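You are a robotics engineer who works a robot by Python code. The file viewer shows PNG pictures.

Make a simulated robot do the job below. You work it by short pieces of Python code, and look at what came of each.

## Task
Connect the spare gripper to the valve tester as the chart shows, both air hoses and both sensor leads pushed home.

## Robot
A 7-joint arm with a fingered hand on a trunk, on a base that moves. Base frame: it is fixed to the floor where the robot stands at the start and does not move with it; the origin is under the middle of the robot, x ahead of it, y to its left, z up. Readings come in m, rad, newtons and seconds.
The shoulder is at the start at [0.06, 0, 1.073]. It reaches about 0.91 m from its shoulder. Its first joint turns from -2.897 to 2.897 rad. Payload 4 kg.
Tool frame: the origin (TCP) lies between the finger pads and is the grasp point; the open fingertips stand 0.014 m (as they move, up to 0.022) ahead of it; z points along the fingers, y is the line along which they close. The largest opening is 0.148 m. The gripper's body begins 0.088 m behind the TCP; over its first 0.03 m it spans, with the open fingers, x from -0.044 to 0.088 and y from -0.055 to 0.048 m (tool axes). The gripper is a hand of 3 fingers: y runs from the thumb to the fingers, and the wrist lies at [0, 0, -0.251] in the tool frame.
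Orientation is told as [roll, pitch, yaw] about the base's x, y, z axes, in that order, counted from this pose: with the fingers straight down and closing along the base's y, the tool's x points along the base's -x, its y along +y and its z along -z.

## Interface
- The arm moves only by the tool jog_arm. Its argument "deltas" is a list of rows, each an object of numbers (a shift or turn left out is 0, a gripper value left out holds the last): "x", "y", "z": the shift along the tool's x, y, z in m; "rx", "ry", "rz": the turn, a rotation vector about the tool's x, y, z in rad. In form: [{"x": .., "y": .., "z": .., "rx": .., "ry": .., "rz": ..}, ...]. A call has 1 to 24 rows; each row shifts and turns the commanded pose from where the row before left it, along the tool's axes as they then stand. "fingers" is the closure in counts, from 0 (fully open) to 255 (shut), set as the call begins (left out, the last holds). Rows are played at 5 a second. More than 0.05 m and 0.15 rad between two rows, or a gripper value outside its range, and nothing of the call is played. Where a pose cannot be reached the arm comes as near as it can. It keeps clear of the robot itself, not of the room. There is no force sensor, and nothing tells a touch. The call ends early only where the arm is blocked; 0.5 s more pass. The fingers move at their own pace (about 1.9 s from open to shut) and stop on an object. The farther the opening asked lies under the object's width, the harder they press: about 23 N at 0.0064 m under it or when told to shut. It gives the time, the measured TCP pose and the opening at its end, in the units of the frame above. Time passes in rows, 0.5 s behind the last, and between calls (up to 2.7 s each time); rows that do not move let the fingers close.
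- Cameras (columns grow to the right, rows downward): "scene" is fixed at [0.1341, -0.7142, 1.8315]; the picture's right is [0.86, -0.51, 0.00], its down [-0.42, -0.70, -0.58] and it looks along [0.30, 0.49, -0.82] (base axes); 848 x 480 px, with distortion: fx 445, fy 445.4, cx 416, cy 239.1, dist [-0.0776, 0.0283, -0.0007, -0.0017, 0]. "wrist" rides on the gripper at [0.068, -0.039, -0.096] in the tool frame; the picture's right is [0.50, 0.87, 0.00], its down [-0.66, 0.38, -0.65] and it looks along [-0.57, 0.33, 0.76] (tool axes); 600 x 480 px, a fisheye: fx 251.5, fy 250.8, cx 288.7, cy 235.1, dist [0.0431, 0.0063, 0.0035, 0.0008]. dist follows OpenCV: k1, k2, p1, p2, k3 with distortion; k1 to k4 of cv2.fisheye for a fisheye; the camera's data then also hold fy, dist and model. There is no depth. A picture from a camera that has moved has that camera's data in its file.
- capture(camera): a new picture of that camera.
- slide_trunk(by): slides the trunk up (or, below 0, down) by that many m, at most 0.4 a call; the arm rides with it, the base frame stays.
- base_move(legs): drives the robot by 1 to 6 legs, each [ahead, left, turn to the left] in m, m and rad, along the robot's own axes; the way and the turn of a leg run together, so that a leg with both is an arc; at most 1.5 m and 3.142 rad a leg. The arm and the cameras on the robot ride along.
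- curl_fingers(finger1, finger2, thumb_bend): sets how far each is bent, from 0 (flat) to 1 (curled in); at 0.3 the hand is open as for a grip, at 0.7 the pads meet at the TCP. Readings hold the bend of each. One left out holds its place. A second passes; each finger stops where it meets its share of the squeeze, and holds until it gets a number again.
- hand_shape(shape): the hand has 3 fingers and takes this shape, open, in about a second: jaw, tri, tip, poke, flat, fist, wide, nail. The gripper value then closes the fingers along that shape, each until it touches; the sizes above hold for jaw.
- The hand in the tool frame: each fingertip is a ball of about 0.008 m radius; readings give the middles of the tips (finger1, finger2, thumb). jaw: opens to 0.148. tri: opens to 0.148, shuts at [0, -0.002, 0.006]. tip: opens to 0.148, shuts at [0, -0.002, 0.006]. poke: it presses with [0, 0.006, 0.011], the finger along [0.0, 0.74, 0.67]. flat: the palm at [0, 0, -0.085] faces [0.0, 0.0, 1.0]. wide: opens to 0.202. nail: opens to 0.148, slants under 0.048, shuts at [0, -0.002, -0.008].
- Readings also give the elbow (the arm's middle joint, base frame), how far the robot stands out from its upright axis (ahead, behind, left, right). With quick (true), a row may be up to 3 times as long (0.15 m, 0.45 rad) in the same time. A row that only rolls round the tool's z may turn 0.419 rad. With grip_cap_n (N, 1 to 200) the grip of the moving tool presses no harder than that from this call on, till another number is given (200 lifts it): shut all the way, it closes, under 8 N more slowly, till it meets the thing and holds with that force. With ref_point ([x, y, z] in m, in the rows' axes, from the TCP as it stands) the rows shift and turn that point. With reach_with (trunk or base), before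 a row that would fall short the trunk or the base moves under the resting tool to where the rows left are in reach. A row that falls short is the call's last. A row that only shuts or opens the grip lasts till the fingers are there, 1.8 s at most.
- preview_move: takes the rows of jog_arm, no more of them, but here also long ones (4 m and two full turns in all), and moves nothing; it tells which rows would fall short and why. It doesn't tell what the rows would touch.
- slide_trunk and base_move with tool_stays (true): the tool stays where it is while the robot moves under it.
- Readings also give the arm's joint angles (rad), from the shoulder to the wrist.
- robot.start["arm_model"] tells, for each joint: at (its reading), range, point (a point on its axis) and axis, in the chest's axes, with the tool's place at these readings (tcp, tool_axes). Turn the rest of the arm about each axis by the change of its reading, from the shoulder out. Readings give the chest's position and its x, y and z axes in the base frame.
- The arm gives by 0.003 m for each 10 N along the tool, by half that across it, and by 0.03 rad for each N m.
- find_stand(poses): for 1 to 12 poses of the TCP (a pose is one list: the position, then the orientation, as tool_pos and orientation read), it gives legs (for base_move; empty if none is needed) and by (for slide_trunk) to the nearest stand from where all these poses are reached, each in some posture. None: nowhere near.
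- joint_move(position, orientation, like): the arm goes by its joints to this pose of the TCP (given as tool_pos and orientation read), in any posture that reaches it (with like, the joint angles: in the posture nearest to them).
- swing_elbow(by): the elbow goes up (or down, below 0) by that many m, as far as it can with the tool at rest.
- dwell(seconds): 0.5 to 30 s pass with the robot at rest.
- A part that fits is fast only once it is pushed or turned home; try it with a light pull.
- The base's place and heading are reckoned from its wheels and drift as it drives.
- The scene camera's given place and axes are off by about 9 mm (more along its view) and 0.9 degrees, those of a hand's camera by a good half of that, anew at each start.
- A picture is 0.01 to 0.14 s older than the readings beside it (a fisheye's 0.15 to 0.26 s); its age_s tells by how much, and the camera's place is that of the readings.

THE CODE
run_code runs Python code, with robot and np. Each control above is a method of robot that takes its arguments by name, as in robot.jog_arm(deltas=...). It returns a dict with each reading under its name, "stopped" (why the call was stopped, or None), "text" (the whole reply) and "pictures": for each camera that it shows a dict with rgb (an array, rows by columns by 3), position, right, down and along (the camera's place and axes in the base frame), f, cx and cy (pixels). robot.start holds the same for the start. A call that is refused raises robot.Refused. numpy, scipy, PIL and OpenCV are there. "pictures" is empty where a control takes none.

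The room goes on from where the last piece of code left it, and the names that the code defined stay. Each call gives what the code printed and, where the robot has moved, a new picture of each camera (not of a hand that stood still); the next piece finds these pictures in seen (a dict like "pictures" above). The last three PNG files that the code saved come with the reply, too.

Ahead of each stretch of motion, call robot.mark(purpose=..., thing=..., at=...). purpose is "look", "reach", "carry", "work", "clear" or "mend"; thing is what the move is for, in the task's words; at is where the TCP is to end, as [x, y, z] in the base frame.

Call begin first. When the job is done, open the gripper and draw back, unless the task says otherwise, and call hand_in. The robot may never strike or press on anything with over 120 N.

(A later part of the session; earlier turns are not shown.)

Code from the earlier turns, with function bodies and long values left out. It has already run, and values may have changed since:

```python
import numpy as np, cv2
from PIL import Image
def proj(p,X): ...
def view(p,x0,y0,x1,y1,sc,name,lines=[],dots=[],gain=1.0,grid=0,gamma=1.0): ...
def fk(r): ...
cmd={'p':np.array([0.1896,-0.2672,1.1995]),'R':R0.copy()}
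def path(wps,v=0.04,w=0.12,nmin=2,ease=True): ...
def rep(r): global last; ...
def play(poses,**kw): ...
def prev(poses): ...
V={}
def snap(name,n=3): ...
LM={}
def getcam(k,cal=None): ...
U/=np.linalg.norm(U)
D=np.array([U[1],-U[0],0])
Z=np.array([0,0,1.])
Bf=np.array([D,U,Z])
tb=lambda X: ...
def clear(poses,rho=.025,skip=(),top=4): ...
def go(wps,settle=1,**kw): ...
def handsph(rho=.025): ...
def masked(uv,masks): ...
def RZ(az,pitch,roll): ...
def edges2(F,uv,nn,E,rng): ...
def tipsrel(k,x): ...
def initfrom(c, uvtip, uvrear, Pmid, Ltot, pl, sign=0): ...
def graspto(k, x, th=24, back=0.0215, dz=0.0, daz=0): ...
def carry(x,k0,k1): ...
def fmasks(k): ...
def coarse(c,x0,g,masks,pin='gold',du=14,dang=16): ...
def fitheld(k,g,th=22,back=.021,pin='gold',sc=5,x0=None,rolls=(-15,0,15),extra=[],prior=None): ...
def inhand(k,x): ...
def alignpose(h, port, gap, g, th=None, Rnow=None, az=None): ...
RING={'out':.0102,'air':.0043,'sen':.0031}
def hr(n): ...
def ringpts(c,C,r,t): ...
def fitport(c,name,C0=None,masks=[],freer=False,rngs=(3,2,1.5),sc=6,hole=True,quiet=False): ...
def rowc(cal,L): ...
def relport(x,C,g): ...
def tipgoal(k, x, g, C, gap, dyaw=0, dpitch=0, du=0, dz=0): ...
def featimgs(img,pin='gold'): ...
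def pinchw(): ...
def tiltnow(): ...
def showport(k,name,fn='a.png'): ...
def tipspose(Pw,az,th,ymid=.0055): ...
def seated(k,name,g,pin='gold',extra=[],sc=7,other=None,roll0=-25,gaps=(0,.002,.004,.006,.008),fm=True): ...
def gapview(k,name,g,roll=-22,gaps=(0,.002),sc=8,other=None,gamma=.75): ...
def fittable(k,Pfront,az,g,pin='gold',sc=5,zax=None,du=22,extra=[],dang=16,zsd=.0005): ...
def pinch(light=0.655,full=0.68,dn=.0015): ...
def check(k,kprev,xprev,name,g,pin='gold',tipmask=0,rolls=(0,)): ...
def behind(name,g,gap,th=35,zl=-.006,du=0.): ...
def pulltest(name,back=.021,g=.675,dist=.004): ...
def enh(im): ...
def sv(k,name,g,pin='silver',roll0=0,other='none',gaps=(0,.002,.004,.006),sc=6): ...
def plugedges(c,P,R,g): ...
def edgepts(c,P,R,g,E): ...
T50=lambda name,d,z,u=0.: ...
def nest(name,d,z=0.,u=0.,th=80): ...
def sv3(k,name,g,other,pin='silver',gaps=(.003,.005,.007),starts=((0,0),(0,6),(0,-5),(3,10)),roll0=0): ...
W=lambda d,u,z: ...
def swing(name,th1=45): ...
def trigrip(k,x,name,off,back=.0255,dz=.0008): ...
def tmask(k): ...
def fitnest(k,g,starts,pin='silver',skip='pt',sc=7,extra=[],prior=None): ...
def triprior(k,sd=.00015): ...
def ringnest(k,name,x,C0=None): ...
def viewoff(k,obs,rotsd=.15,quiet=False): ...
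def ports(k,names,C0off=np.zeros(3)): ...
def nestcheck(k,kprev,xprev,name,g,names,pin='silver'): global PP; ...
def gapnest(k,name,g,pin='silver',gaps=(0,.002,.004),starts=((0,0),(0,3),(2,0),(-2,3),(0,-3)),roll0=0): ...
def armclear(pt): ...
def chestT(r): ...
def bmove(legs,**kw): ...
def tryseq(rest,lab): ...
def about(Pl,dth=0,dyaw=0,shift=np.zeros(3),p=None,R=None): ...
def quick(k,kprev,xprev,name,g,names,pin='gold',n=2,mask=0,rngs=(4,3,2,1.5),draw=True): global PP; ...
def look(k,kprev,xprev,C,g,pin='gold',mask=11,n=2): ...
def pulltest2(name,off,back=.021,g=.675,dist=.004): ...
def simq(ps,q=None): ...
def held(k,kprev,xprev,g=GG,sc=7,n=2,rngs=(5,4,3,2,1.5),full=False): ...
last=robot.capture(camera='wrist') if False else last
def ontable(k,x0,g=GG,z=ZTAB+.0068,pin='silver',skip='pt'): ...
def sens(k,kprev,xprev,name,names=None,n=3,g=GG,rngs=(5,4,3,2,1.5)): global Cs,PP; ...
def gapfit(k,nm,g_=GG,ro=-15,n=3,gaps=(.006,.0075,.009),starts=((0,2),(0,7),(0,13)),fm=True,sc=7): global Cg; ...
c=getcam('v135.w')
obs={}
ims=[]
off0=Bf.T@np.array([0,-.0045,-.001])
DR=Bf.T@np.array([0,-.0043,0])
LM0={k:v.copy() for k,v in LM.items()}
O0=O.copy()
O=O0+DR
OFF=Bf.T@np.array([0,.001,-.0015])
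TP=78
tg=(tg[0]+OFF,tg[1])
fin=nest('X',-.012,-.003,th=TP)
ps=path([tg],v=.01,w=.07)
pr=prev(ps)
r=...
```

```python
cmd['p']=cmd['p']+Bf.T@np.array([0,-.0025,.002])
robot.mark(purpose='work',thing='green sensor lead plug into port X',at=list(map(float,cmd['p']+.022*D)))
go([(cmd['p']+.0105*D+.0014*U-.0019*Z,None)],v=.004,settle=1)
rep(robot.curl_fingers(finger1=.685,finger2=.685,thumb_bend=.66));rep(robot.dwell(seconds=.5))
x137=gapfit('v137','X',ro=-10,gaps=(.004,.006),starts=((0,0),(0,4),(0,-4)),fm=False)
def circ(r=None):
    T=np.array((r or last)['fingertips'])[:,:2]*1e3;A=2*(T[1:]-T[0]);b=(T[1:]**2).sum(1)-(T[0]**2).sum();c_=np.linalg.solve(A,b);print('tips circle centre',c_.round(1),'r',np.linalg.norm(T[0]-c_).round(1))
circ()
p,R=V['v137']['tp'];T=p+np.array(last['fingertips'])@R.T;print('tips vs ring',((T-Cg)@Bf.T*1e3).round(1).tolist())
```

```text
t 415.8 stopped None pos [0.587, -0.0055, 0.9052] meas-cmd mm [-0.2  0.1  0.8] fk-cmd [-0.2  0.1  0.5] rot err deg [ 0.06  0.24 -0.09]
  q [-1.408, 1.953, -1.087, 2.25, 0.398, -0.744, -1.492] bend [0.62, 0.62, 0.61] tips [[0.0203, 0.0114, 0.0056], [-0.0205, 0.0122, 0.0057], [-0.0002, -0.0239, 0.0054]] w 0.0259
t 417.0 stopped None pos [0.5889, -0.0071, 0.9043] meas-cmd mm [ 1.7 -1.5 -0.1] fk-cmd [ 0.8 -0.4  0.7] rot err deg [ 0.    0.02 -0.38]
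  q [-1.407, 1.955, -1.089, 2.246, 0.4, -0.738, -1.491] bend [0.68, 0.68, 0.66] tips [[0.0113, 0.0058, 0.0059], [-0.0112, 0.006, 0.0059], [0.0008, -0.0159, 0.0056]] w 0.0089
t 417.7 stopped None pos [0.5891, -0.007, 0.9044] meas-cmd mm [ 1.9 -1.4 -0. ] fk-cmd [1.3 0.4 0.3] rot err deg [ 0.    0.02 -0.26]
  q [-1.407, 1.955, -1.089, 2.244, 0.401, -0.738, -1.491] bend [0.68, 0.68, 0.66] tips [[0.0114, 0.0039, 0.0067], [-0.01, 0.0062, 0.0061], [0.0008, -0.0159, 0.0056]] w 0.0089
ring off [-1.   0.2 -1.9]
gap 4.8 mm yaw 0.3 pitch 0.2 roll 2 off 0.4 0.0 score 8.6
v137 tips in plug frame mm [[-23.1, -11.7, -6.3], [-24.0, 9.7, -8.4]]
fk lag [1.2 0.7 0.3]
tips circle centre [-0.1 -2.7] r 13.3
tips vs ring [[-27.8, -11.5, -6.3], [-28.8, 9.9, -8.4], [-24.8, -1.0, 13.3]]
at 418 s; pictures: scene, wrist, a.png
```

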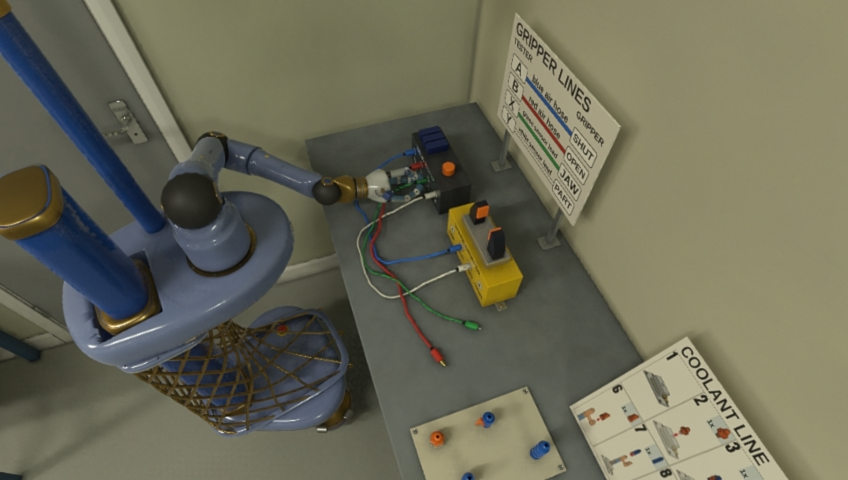

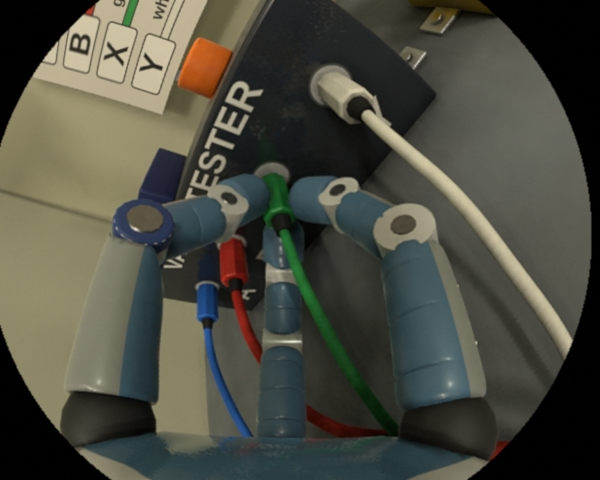

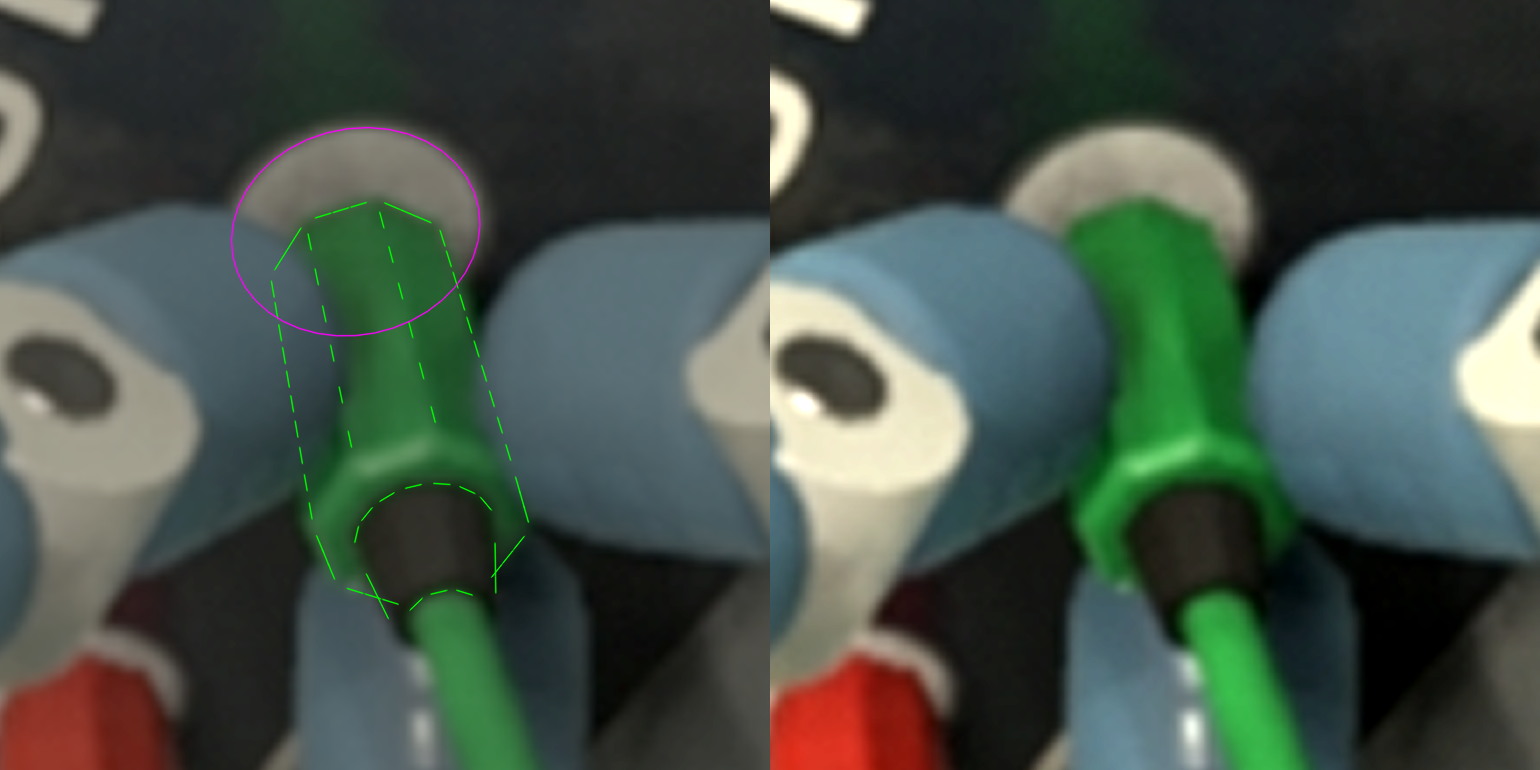

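```python
rep(robot.curl_fingers(finger1=.715,finger2=.715,thumb_bend=.684));circ()
r=go([(cmd['p']+.010*D+.0003*U,None)],v=.002,settle=2);circ()
offp=Cg-LM['X'];x138=gapfit('v138','X',ro=2,gaps=(0,.002,.004),starts=((0,0),(0,3),(0,-3)),fm=False)
p,R=V['v138']['tp'];T=p+np.array(last['fingertips'])@R.T;print('tips vs ring',((T-Cg)@Bf.T*1e3).round(1).tolist())
```

```text
t 418.6 stopped None pos [0.5875, -0.0059, 0.9053] meas-cmd mm [ 0.3 -0.3  0.9] fk-cmd [-0.2  0.   1. ] rot err deg [-0.16 -0.18 -0.21]
  q [-1.41, 1.955, -1.087, 2.248, 0.403, -0.738, -1.492] bend [0.66, 0.66, 0.7] tips [[0.0114, 0.0089, 0.0098], [-0.0098, 0.0093, 0.0086], [-0.0001, -0.0108, 0.0066]] w 0.0077
tips circle centre [0.7 2. ] r 12.8
t 421.0 stopped None pos [0.5941, -0.007, 0.9032] meas-cmd mm [-2.9  0.6 -1.2] fk-cmd [-1.8  0.1 -0.5] rot err deg [-0.05 -0.2  -0.21]
  q [-1.302, 1.81, -1.038, 2.224, 0.478, -0.808, -1.719] bend [0.67, 0.68, 0.68] tips [[0.0084, 0.0096, 0.0086], [-0.0065, 0.0085, 0.0076], [0.0002, -0.0146, 0.0072]] w 0.0096
tips circle centre [ 1.7 -1.6] r 13.1
ring off [-0.5 -0.6 -1.7]
gap 4.4 mm yaw 2.9 pitch 1.6 roll -1 off 0.2 0.0 score 7.4
v138 tips in plug frame mm [[-16.1, -6.9, -12.4], [-16.0, 8.1, -11.1]]
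fk lag [-1.8 -0.3 -0.5]
tips vs ring [[-19.7, -7.8, -13.0], [-20.4, 7.1, -11.7], [-16.1, 0.3, 11.0]]
at 421 s; pictures: scene, wrist, a.png
```

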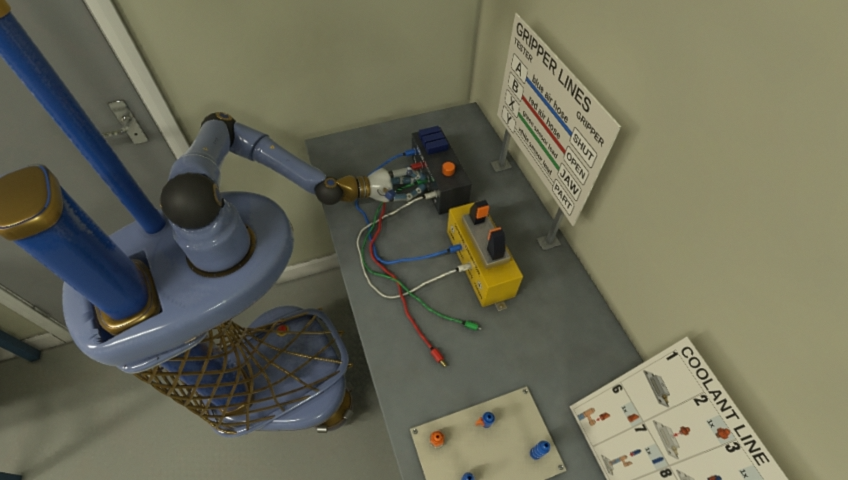

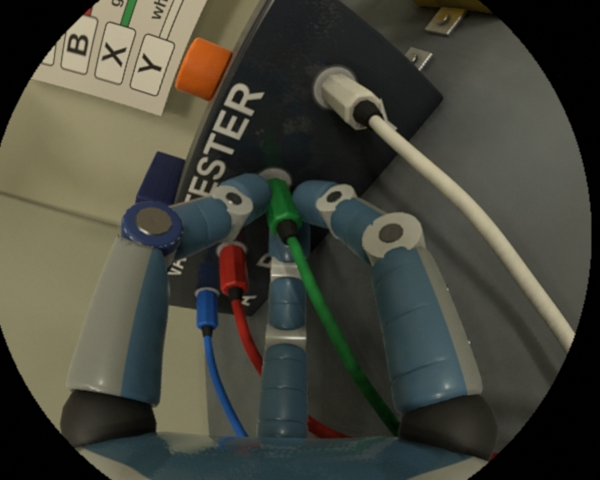

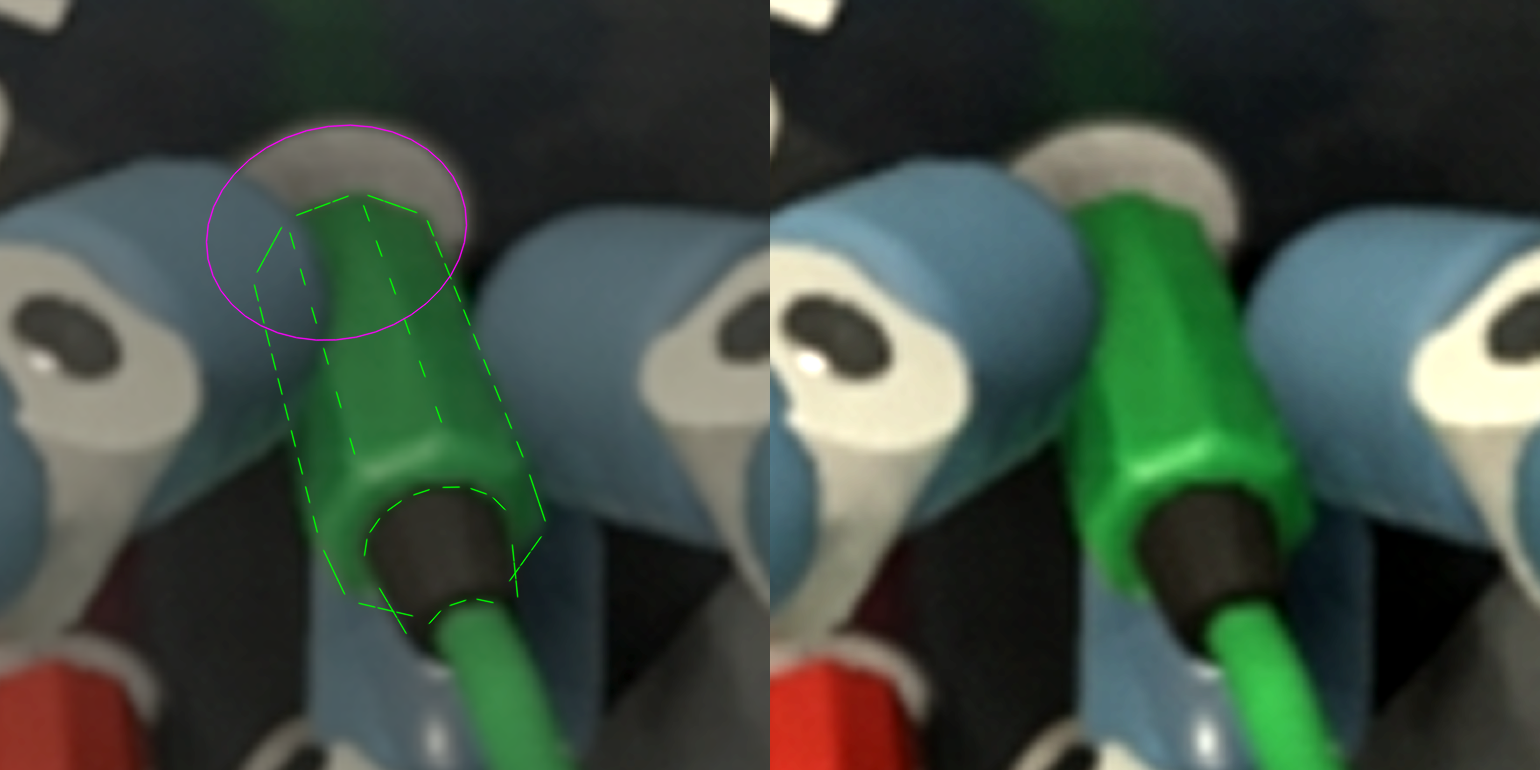

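```python
rep(robot.curl_fingers(finger1=.735,finger2=.735,thumb_bend=.708));circ()
r=go([(cmd['p']+.0025*Z+.0005*U+.001*D,None)],v=.002,settle=2);circ()
x139=gapfit('v139','X',ro=2,gaps=(.002,.004),starts=((0,0),(0,3),(0,-3)),fm=False)
p,R=V['v139']['tp'];T=p+np.array(last['fingertips'])@R.T;print('tips vs ring',((T-Cg)@Bf.T*1e3).round(1).tolist())
```

```text
t 422.0 stopped None pos [0.5956, -0.0073, 0.9072] meas-cmd mm [-1.4  0.3  2.8] fk-cmd [-1.1 -0.4  2.3] rot err deg [-0.02 -0.62 -0.21]
  q [-1.302, 1.812, -1.042, 2.224, 0.483, -0.808, -1.719] bend [0.65, 0.67, 0.7] tips [[0.0116, 0.0107, 0.0076], [-0.0097, 0.0108, 0.007], [-0.0001, -0.01, 0.0067]] w 0.0081
tips circle centre [0.9 3.1] r 13.1
t 422.8 stopped None pos [0.5963, -0.0068, 0.9092] meas-cmd mm [-1.8  0.5  2.3] fk-cmd [-0.4  0.2  2.1] rot err deg [ 0.04 -0.34 -0.32]
  q [-1.299, 1.803, -1.049, 2.225, 0.469, -0.808, -1.717] bend [0.64, 0.67, 0.7] tips [[0.012, 0.0117, 0.0091], [-0.0103, 0.005, 0.007], [-0.0002, -0.0068, 0.0058]] w 0.0078
tips circle centre [1.8 5.1] r 12.1
ring off [-0.4 -0.1 -1.1]
gap 4.2 mm yaw 0.3 pitch 4.0 roll 12 off -0.1 -0.0 score 4.2
v139 tips in plug frame mm [[-14.8, -10.9, -9.2], [-14.8, 11.4, -2.1]]
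fk lag [-0.5  0.1  2.1]
tips vs ring [[-18.3, -11.1, -10.7], [-18.9, 11.2, -3.7], [-17.7, 1.1, 8.1]]
at 423 s; pictures: scene, wrist, a.png
```

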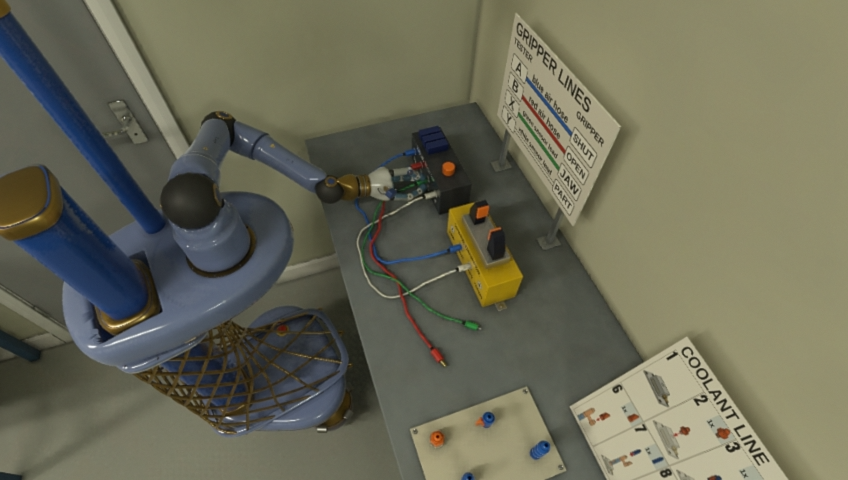

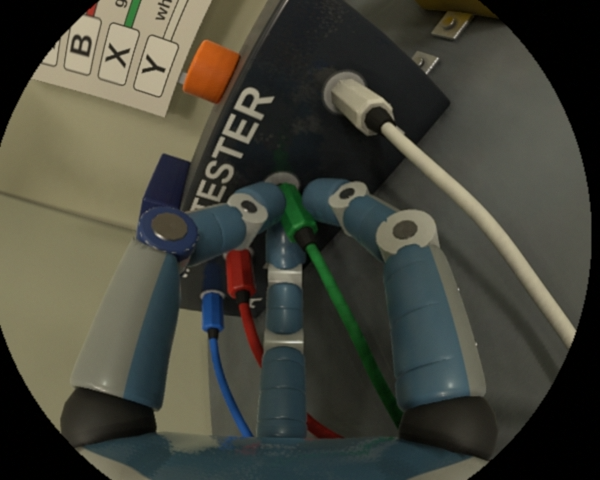

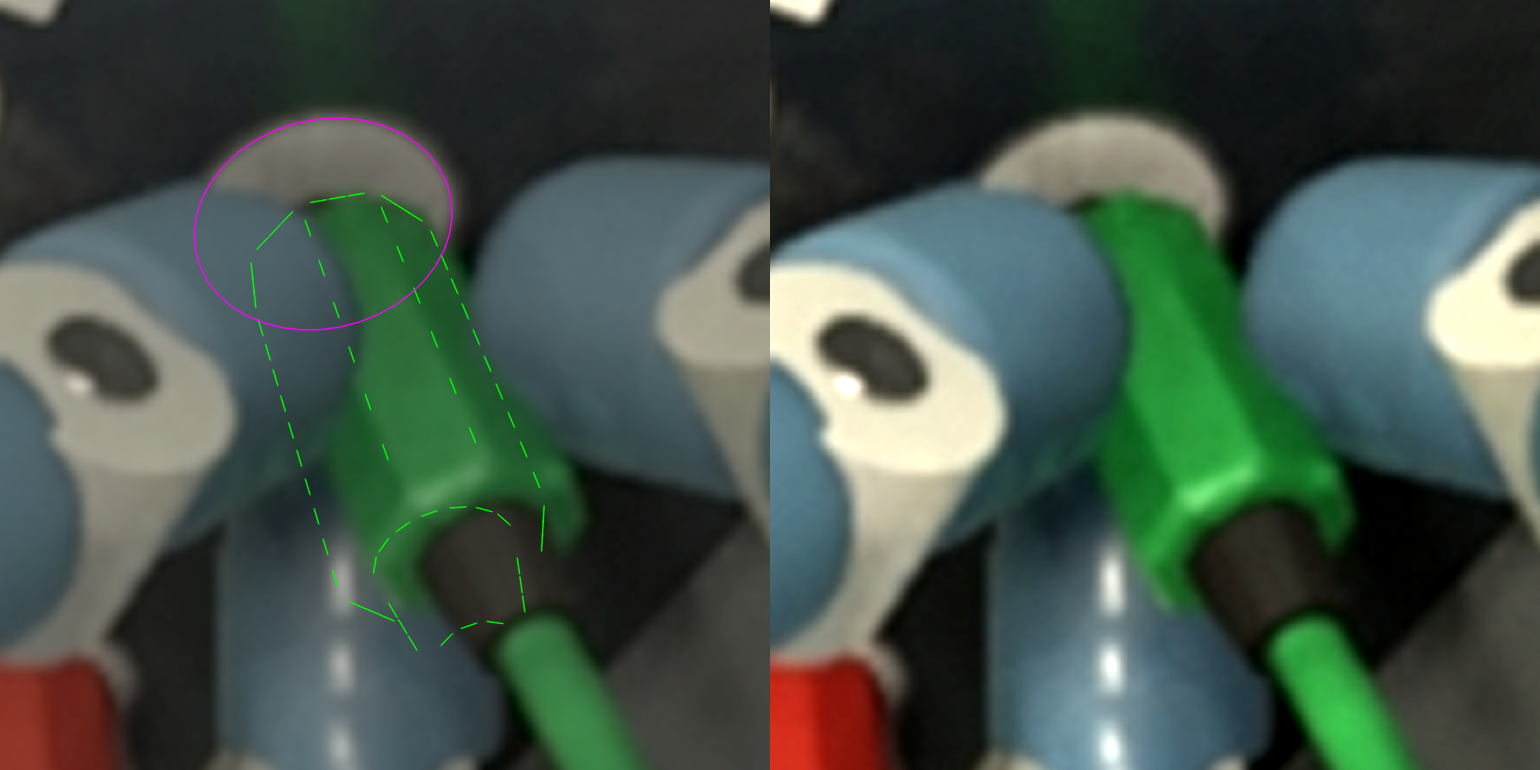

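```python
r=go([(cmd['p']+.0038*Z+.0008*U+.0015*D,None)],v=.002,settle=2);circ()
x140=gapfit('v140','X',ro=5,gaps=(.002,.004),starts=((0,0),(0,5),(3,9),(0,-3)),fm=False)
def tipc(k,C):
    p,R=V[k]['tp'];T=((p+np.array(V[k]['r']['fingertips'])@R.T)-C)@Bf.T*1e3;Q=T[:,1:];A=2*(Q[1:]-Q[0]);b=(Q[1:]**2).sum(1)-(Q[0]**2).sum();c_=np.linalg.solve(A,b)
    print('tips vs ring',T.round(1).tolist(),'centre (u,z)',c_.round(1),'r',np.linalg.norm(Q[0]-c_).round(1));return c_
tipc('v140',Cg)
```

```text
t 424.3 stopped None pos [0.5994, -0.0072, 0.911] meas-cmd mm [-0.4 -0.4  0.3] fk-cmd [-0.2 -0.5  0.4] rot err deg [-0.03 -0.15 -0.38]
  q [-1.293, 1.794, -1.056, 2.225, 0.454, -0.808, -1.717] bend [0.63, 0.67, 0.7] tips [[0.013, 0.0133, 0.0094], [-0.0103, 0.005, 0.007], [-0.0006, -0.0052, 0.0049]] w 0.0073
tips circle centre [2.1 7.1] r 12.6
ring off [-0.6 -0.4 -1.8]
gap 5.5 mm yaw 3.3 pitch 6.4 roll 12 off -0.0 0.1 score 8.7
v140 tips in plug frame mm [[-12.1, -10.3, -7.7], [-10.3, 13.0, 0.8]]
fk lag [-0.1 -0.5  0.4]
tips vs ring [[-16.0, -11.4, -9.8], [-16.5, 11.8, -1.2], [-16.5, 2.1, 9.2]] centre (u,z) [-0.7 -3.2] r 12.7
at 424 s; pictures: scene, wrist, a.png
```

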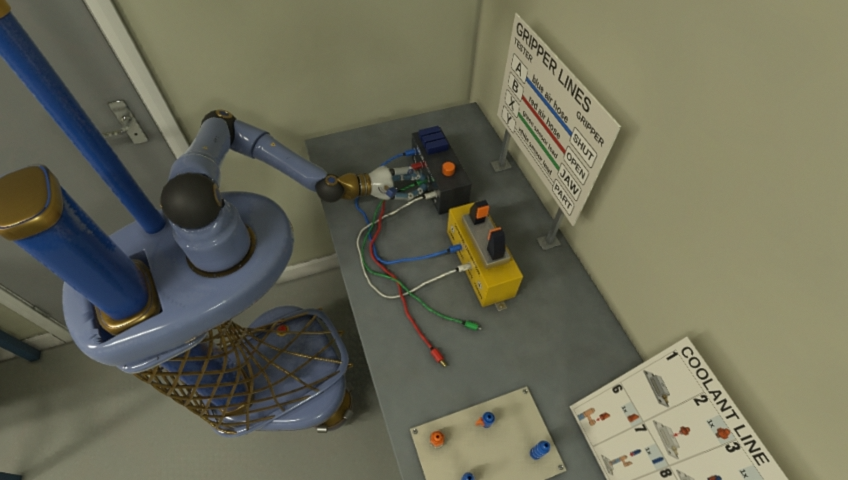

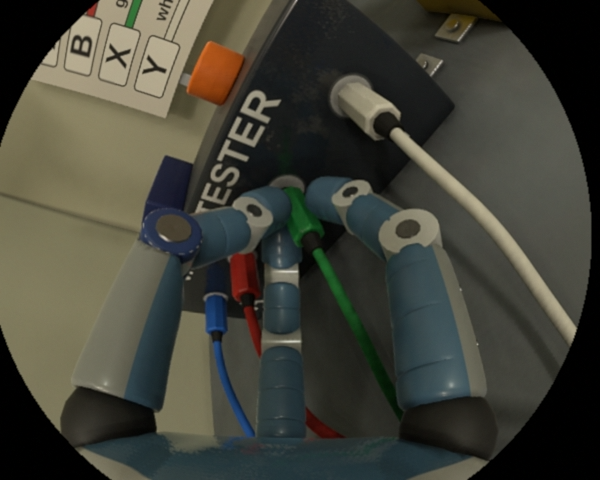

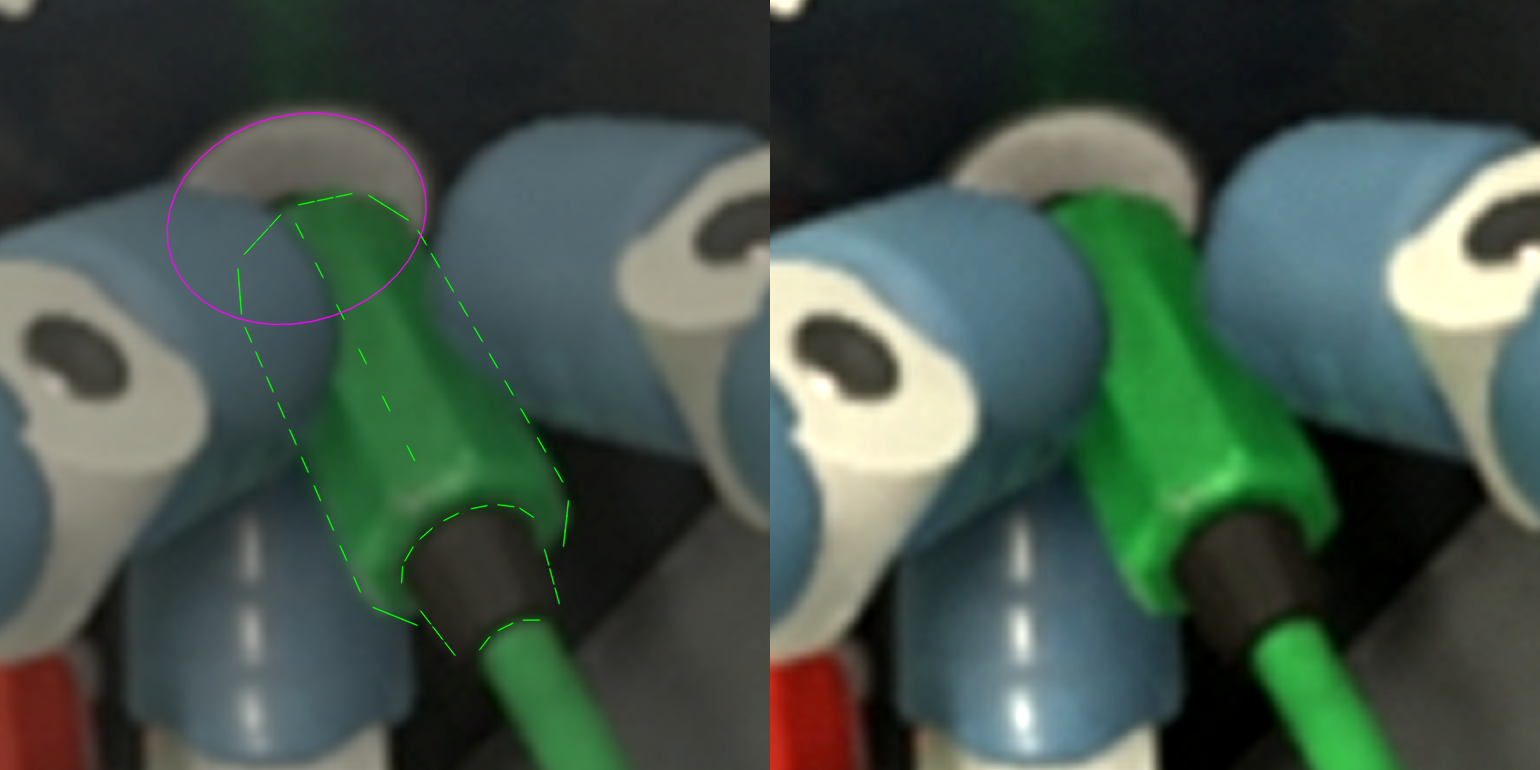

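```python
robot.mark(purpose='mend',thing='green sensor lead plug in port X',at=list(map(float,cmd['p']-.013*D)))
p,R=V['v140']['tp'];ax=Bf@(p+R@np.array([0,0,.006])-Cg)*1e3;print('tool axis at tips vs ring',ax.round(1))
rep(robot.curl_fingers(finger1=.63,finger2=.63,thumb_bend=.625))
go([(cmd['p']+(-.0295-ax[0]*1e-3)*D-ax[1]*1e-3*U+(-.0003-ax[2]*1e-3)*Z,None)],v=.004,settle=2)
x141=gapfit('v141','X',ro=10,gaps=(.004,.006),starts=((0,0),(0,5),(3,9)),fm=False)
p,R=V['v141']['tp'];ax=Bf@(p+R@np.array([0,0,.006])-Cg)*1e3;print('tool axis at tips vs ring',ax.round(1));tipc('v141',Cg)
```

```text
tool axis at tips vs ring [-16.5   1.5   3.9]
t 425.4 stopped None pos [0.6012, -0.0076, 0.9085] meas-cmd mm [ 1.4 -0.8 -2.2] fk-cmd [ 1.2  0.  -1.2] rot err deg [ 0.12 -0.01 -0.32]
  q [-1.288, 1.794, -1.056, 2.22, 0.45, -0.806, -1.717] bend [0.63, 0.63, 0.61] tips [[0.0191, 0.0098, 0.0052], [-0.0175, 0.0099, 0.0055], [0.0006, -0.0233, 0.005]] w 0.0229
t 427.1 stopped None pos [0.5879, -0.0069, 0.9049] meas-cmd mm [ 1.2 -1.4 -1.6] fk-cmd [ 1.5 -0.1 -0.4] rot err deg [ 0.06  0.01 -0.32]
  q [-1.321, 1.805, -1.03, 2.25, 0.48, -0.813, -1.714] bend [0.63, 0.63, 0.62] tips [[0.0179, 0.0099, 0.0057], [-0.0175, 0.0099, 0.0055], [-0.0005, -0.0215, 0.0052]] w 0.0225
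ring off [-0.9  0.4 -1.5]
gap 8.3 mm yaw 2.9 pitch 3.8 roll 22 off -1.0 1.6 score 7.0
v141 tips in plug frame mm [[-23.9, -15.7, -10.2], [-22.1, 19.6, -10.2]]
fk lag [ 1.5  0.2 -0.4]
tool axis at tips vs ring [-28.2  -0.6  -1.3]
tips vs ring [[-30.6, -18.5, -10.9], [-30.6, 16.9, -10.8], [-24.5, -0.1, 19.9]] centre (u,z) [-0.8 -0.5] r 20.5
at 427 s; pictures: scene, wrist, a.png
```

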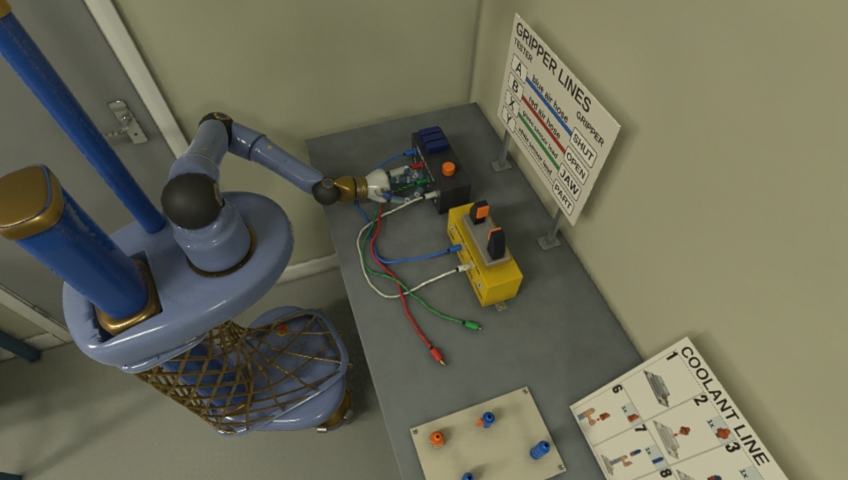

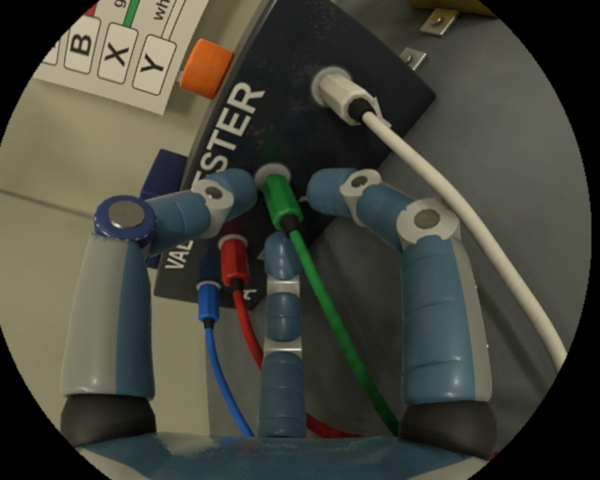

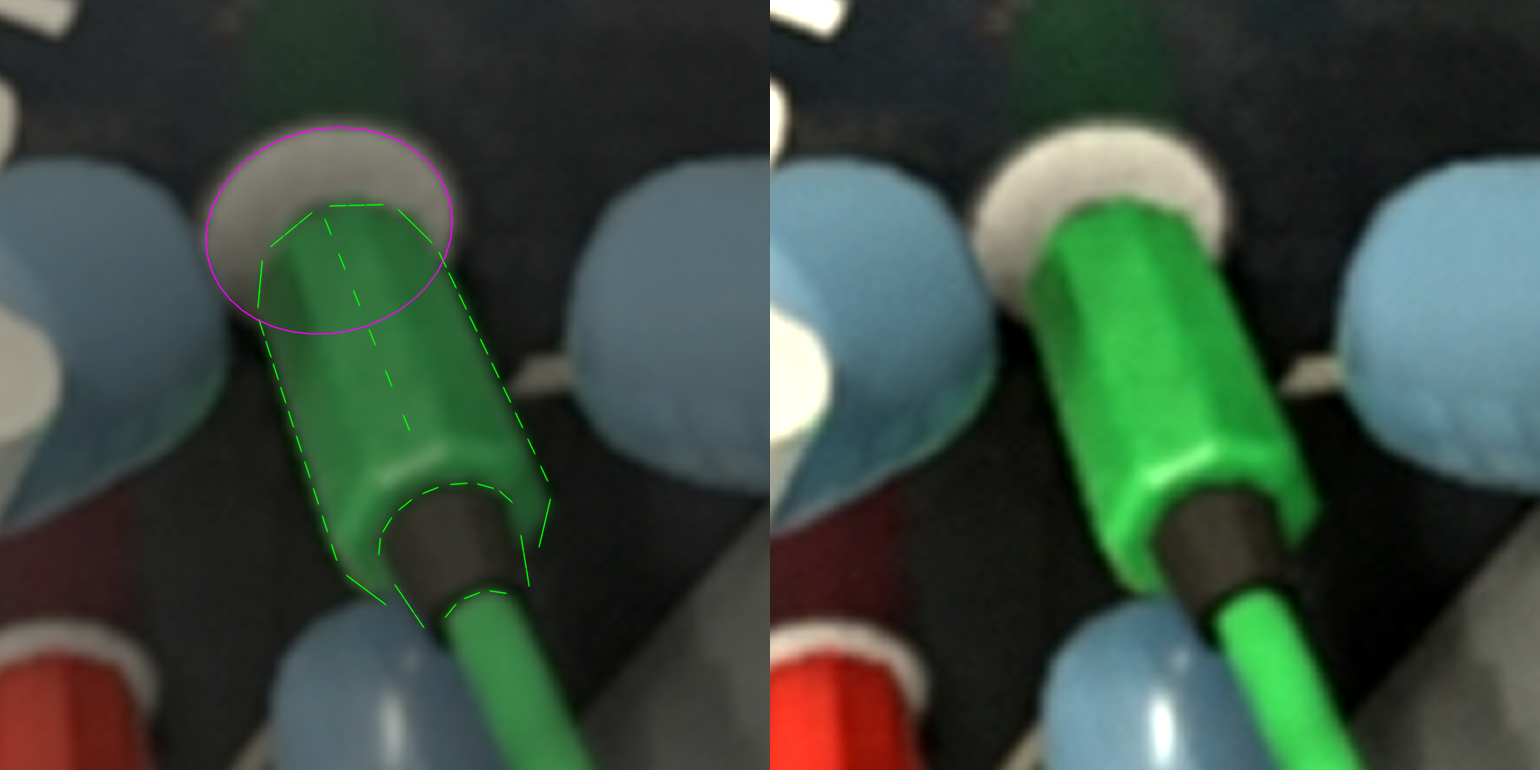

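```python
robot.mark(purpose='work',thing='green sensor lead plug into port X',at=list(map(float,cmd['p']+.014*D)))
rep(robot.curl_fingers(finger1=.685,finger2=.685,thumb_bend=.668));circ()
go([(cmd['p']+.002*D+.0008*U+.0008*Z,None)],v=.002,settle=2);circ()
x142=gapfit('v142','X',ro=12,gaps=(.004,.006),starts=((0,0),(0,4),(2,2)),fm=False);tipc('v142',Cg)
```

```text
t 428.4 stopped None pos [0.5879, -0.0068, 0.9047] meas-cmd mm [ 1.2 -1.3 -1.8] fk-cmd [ 1.6  0.2 -0.4] rot err deg [ 0.06  0.01 -0.32]
  q [-1.321, 1.806, -1.03, 2.25, 0.48, -0.815, -1.714] bend [0.69, 0.68, 0.65] tips [[0.0099, 0.0051, 0.0054], [-0.0111, 0.006, 0.0051], [-0.0009, -0.0171, 0.0062]] w 0.0088
tips circle centre [-1.  -3.3] r 13.8
t 429.2 stopped None pos [0.588, -0.0044, 0.9068] meas-cmd mm [-0.9  0.7 -0.5] fk-cmd [ 0.2  0.  -0.6] rot err deg [ 0.06  0.01 -0.32]
  q [-1.319, 1.803, -1.033, 2.248, 0.475, -0.812, -1.714] bend [0.69, 0.69, 0.65] tips [[0.009, 0.0061, 0.0048], [-0.0087, 0.0053, 0.0048], [-0.0009, -0.0171, 0.0062]] w 0.0089
tips circle centre [ 0.6 -4. ] r 13.2
ring off [-0.9  0.6 -1.3]
gap 1.2 mm yaw 0.7 pitch 3.2 roll 21 off 2.4 0.0 score 3.4
v142 tips in plug frame mm [[-28.9, -10.7, -4.5], [-28.3, 7.0, -3.7]]
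fk lag [ 0.2  0.1 -0.6]
tips vs ring [[-29.6, -8.7, -6.3], [-29.4, 9.0, -5.5], [-23.4, 1.1, 16.1]] centre (u,z) [-0.3  3.3] r 12.8
at 429 s; pictures: scene, wrist, a.png
```

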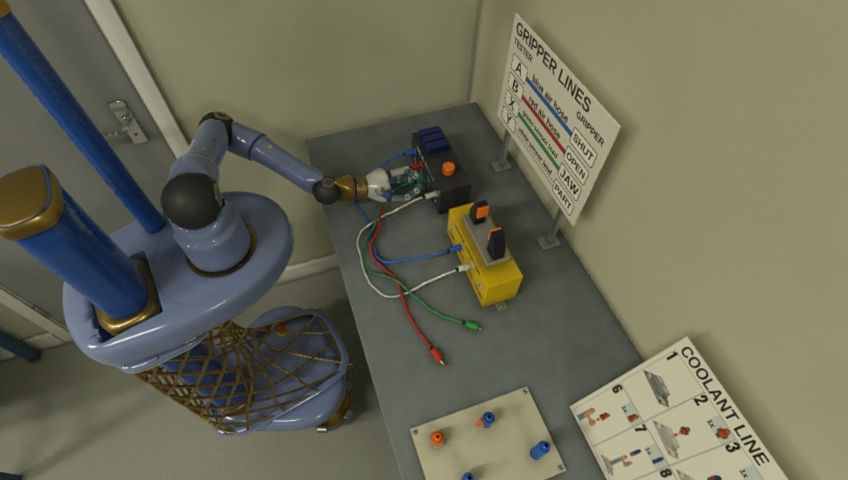

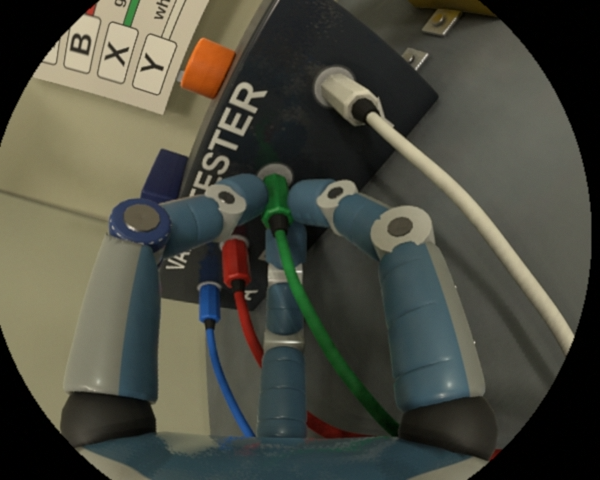

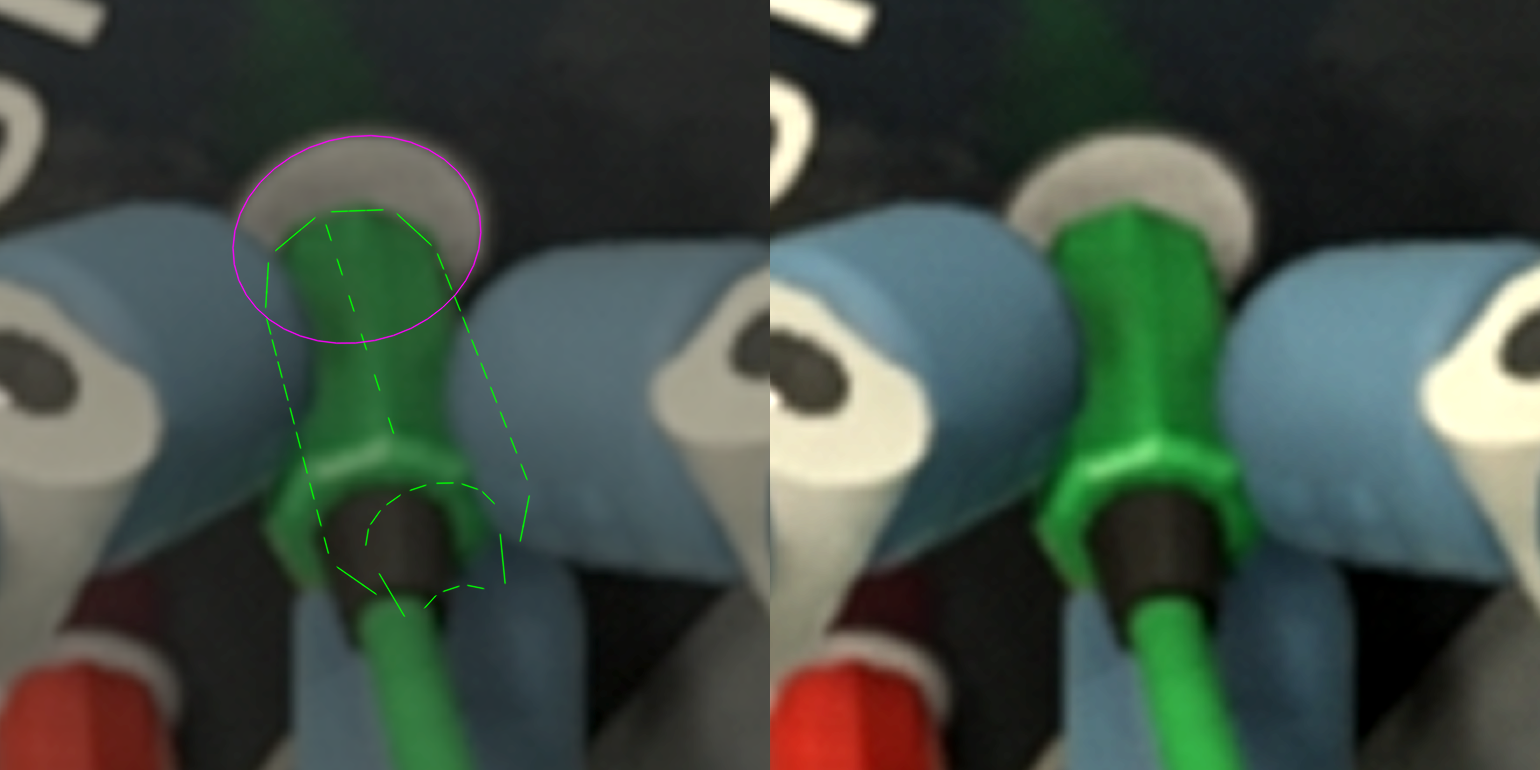

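```python
rep(robot.curl_fingers(finger1=.72,finger2=.72,thumb_bend=.686));rep(robot.dwell(seconds=.5));circ()
x143=gapfit('v143','X',ro=0,gaps=(.004,.006),starts=((0,0),(0,4),(0,-4),(2,2)),fm=False);cc=tipc('v143',Cg)
```

```text
t 430.2 stopped None pos [0.588, -0.0055, 0.9072] meas-cmd mm [-0.9 -0.4 -0.1] fk-cmd [-0.7  0.4 -0.3] rot err deg [-0.1  -0.19 -0.26]
  q [-1.323, 1.803, -1.031, 2.25, 0.478, -0.812, -1.716] bend [0.68, 0.68, 0.69] tips [[0.0081, 0.0057, 0.0071], [-0.0092, 0.0066, 0.0069], [-0.0004, -0.0151, 0.0081]] w 0.0072
t 430.7 stopped None pos [0.588, -0.0055, 0.9072] meas-cmd mm [-0.9 -0.4 -0.1] fk-cmd [-0.3  0.5  0.3] rot err deg [-0.02 -0.09 -0.32]
  q [-1.323, 1.803, -1.033, 2.25, 0.476, -0.812, -1.714] bend [0.68, 0.68, 0.69] tips [[0.0081, 0.0057, 0.0071], [-0.0092, 0.0066, 0.0069], [-0.0004, -0.0151, 0.0081]] w 0.0072
tips circle centre [-1.  -2.7] r 12.4
ring off [-0.6 -0.3 -1.6]
gap 4.8 mm yaw -1.6 pitch -4.8 roll -1 off 0.6 0.0 score 8.4
v143 tips in plug frame mm [[-22.2, -8.4, -8.2], [-22.9, 8.8, -9.1]]
fk lag [-0.4  0.4  0.3]
tips vs ring [[-27.8, -7.0, -5.6], [-28.2, 10.3, -6.4], [-22.5, 1.5, 14.6]] centre (u,z) [2.1 2.5] r 12.1
at 431 s; pictures: scene, wrist, a.png
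```

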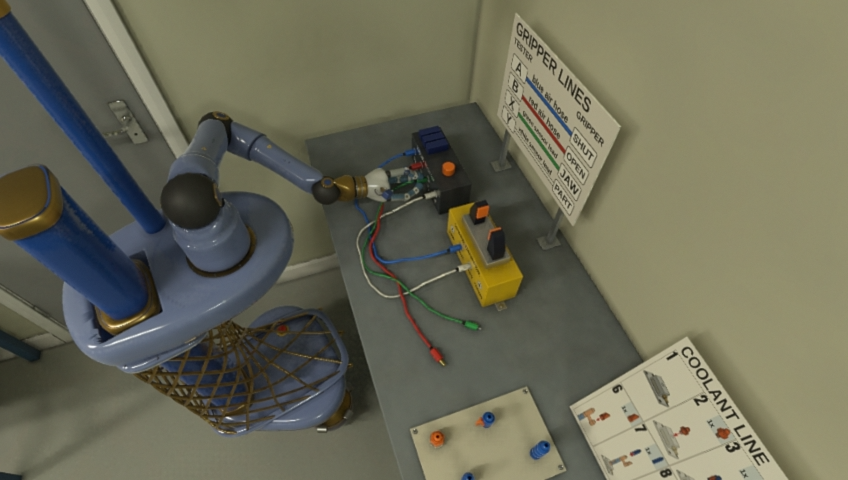

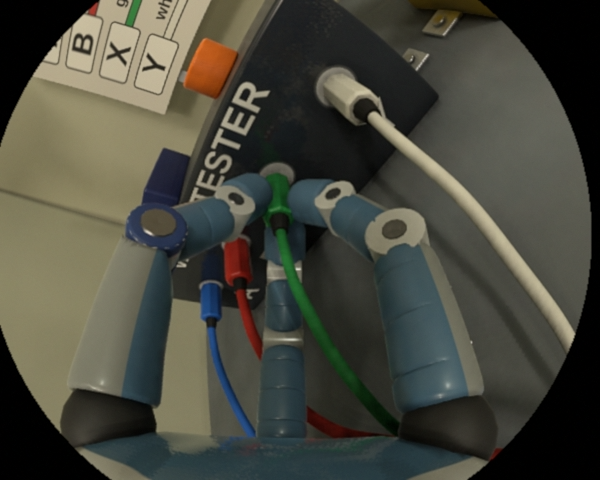

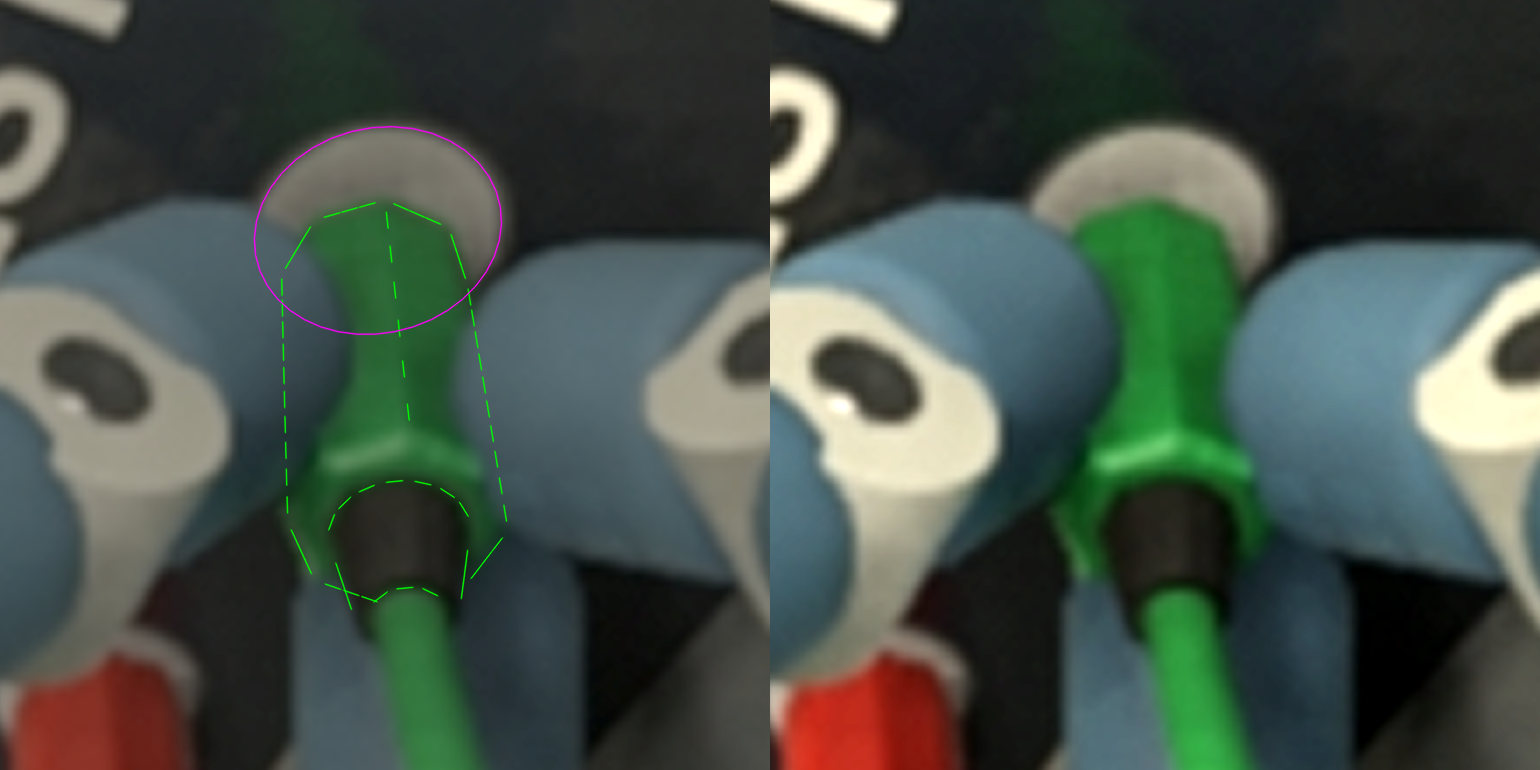

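```python
p_=cmd['p'].copy();r=go([(p_+.001*D-.0024*Z-.0012*U,None),(p_+.0105*D-.0028*Z-.001*U,None)],v=.0018,settle=2);circ()
x144=gapfit('v144','X',ro=0,gaps=(0,.002,.004),starts=((0,0),(0,3),(0,-3)),fm=False);cc=tipc('v144',Cg)
```

```text
t 433.0 stopped None pos [0.5944, -0.0074, 0.905] meas-cmd mm [-4.5  1.   0.5] fk-cmd [-3.6 -0.2  1.6] rot err deg [-0.02 -0.09 -0.21]
  q [-1.3, 1.812, -1.042, 2.225, 0.471, -0.81, -1.714] bend [0.69, 0.68, 0.66] tips [[0.0083, 0.0061, 0.0053], [-0.0092, 0.0066, 0.0069], [-0.0003, -0.0142, 0.006]] w 0.0072
tips circle centre [-0.7 -2.1] r 12.1
ring off [-0.1 -0.4 -0.7]
gap -0.0 mm yaw -0.3 pitch 0.4 roll 2 off 0.3 -0.0 score 8.9
v144 tips in plug frame mm [[-23.2, -9.3, -7.8], [-21.8, 8.2, -8.6]]
fk lag [-3.5 -1.   1.6]
tips vs ring [[-23.2, -8.9, -8.0], [-21.6, 8.6, -8.9], [-18.3, -0.3, 11.7]] centre (u,z) [ 0.2 -0.3] r 12.0
at 433 s; pictures: scene, wrist, a.png
```

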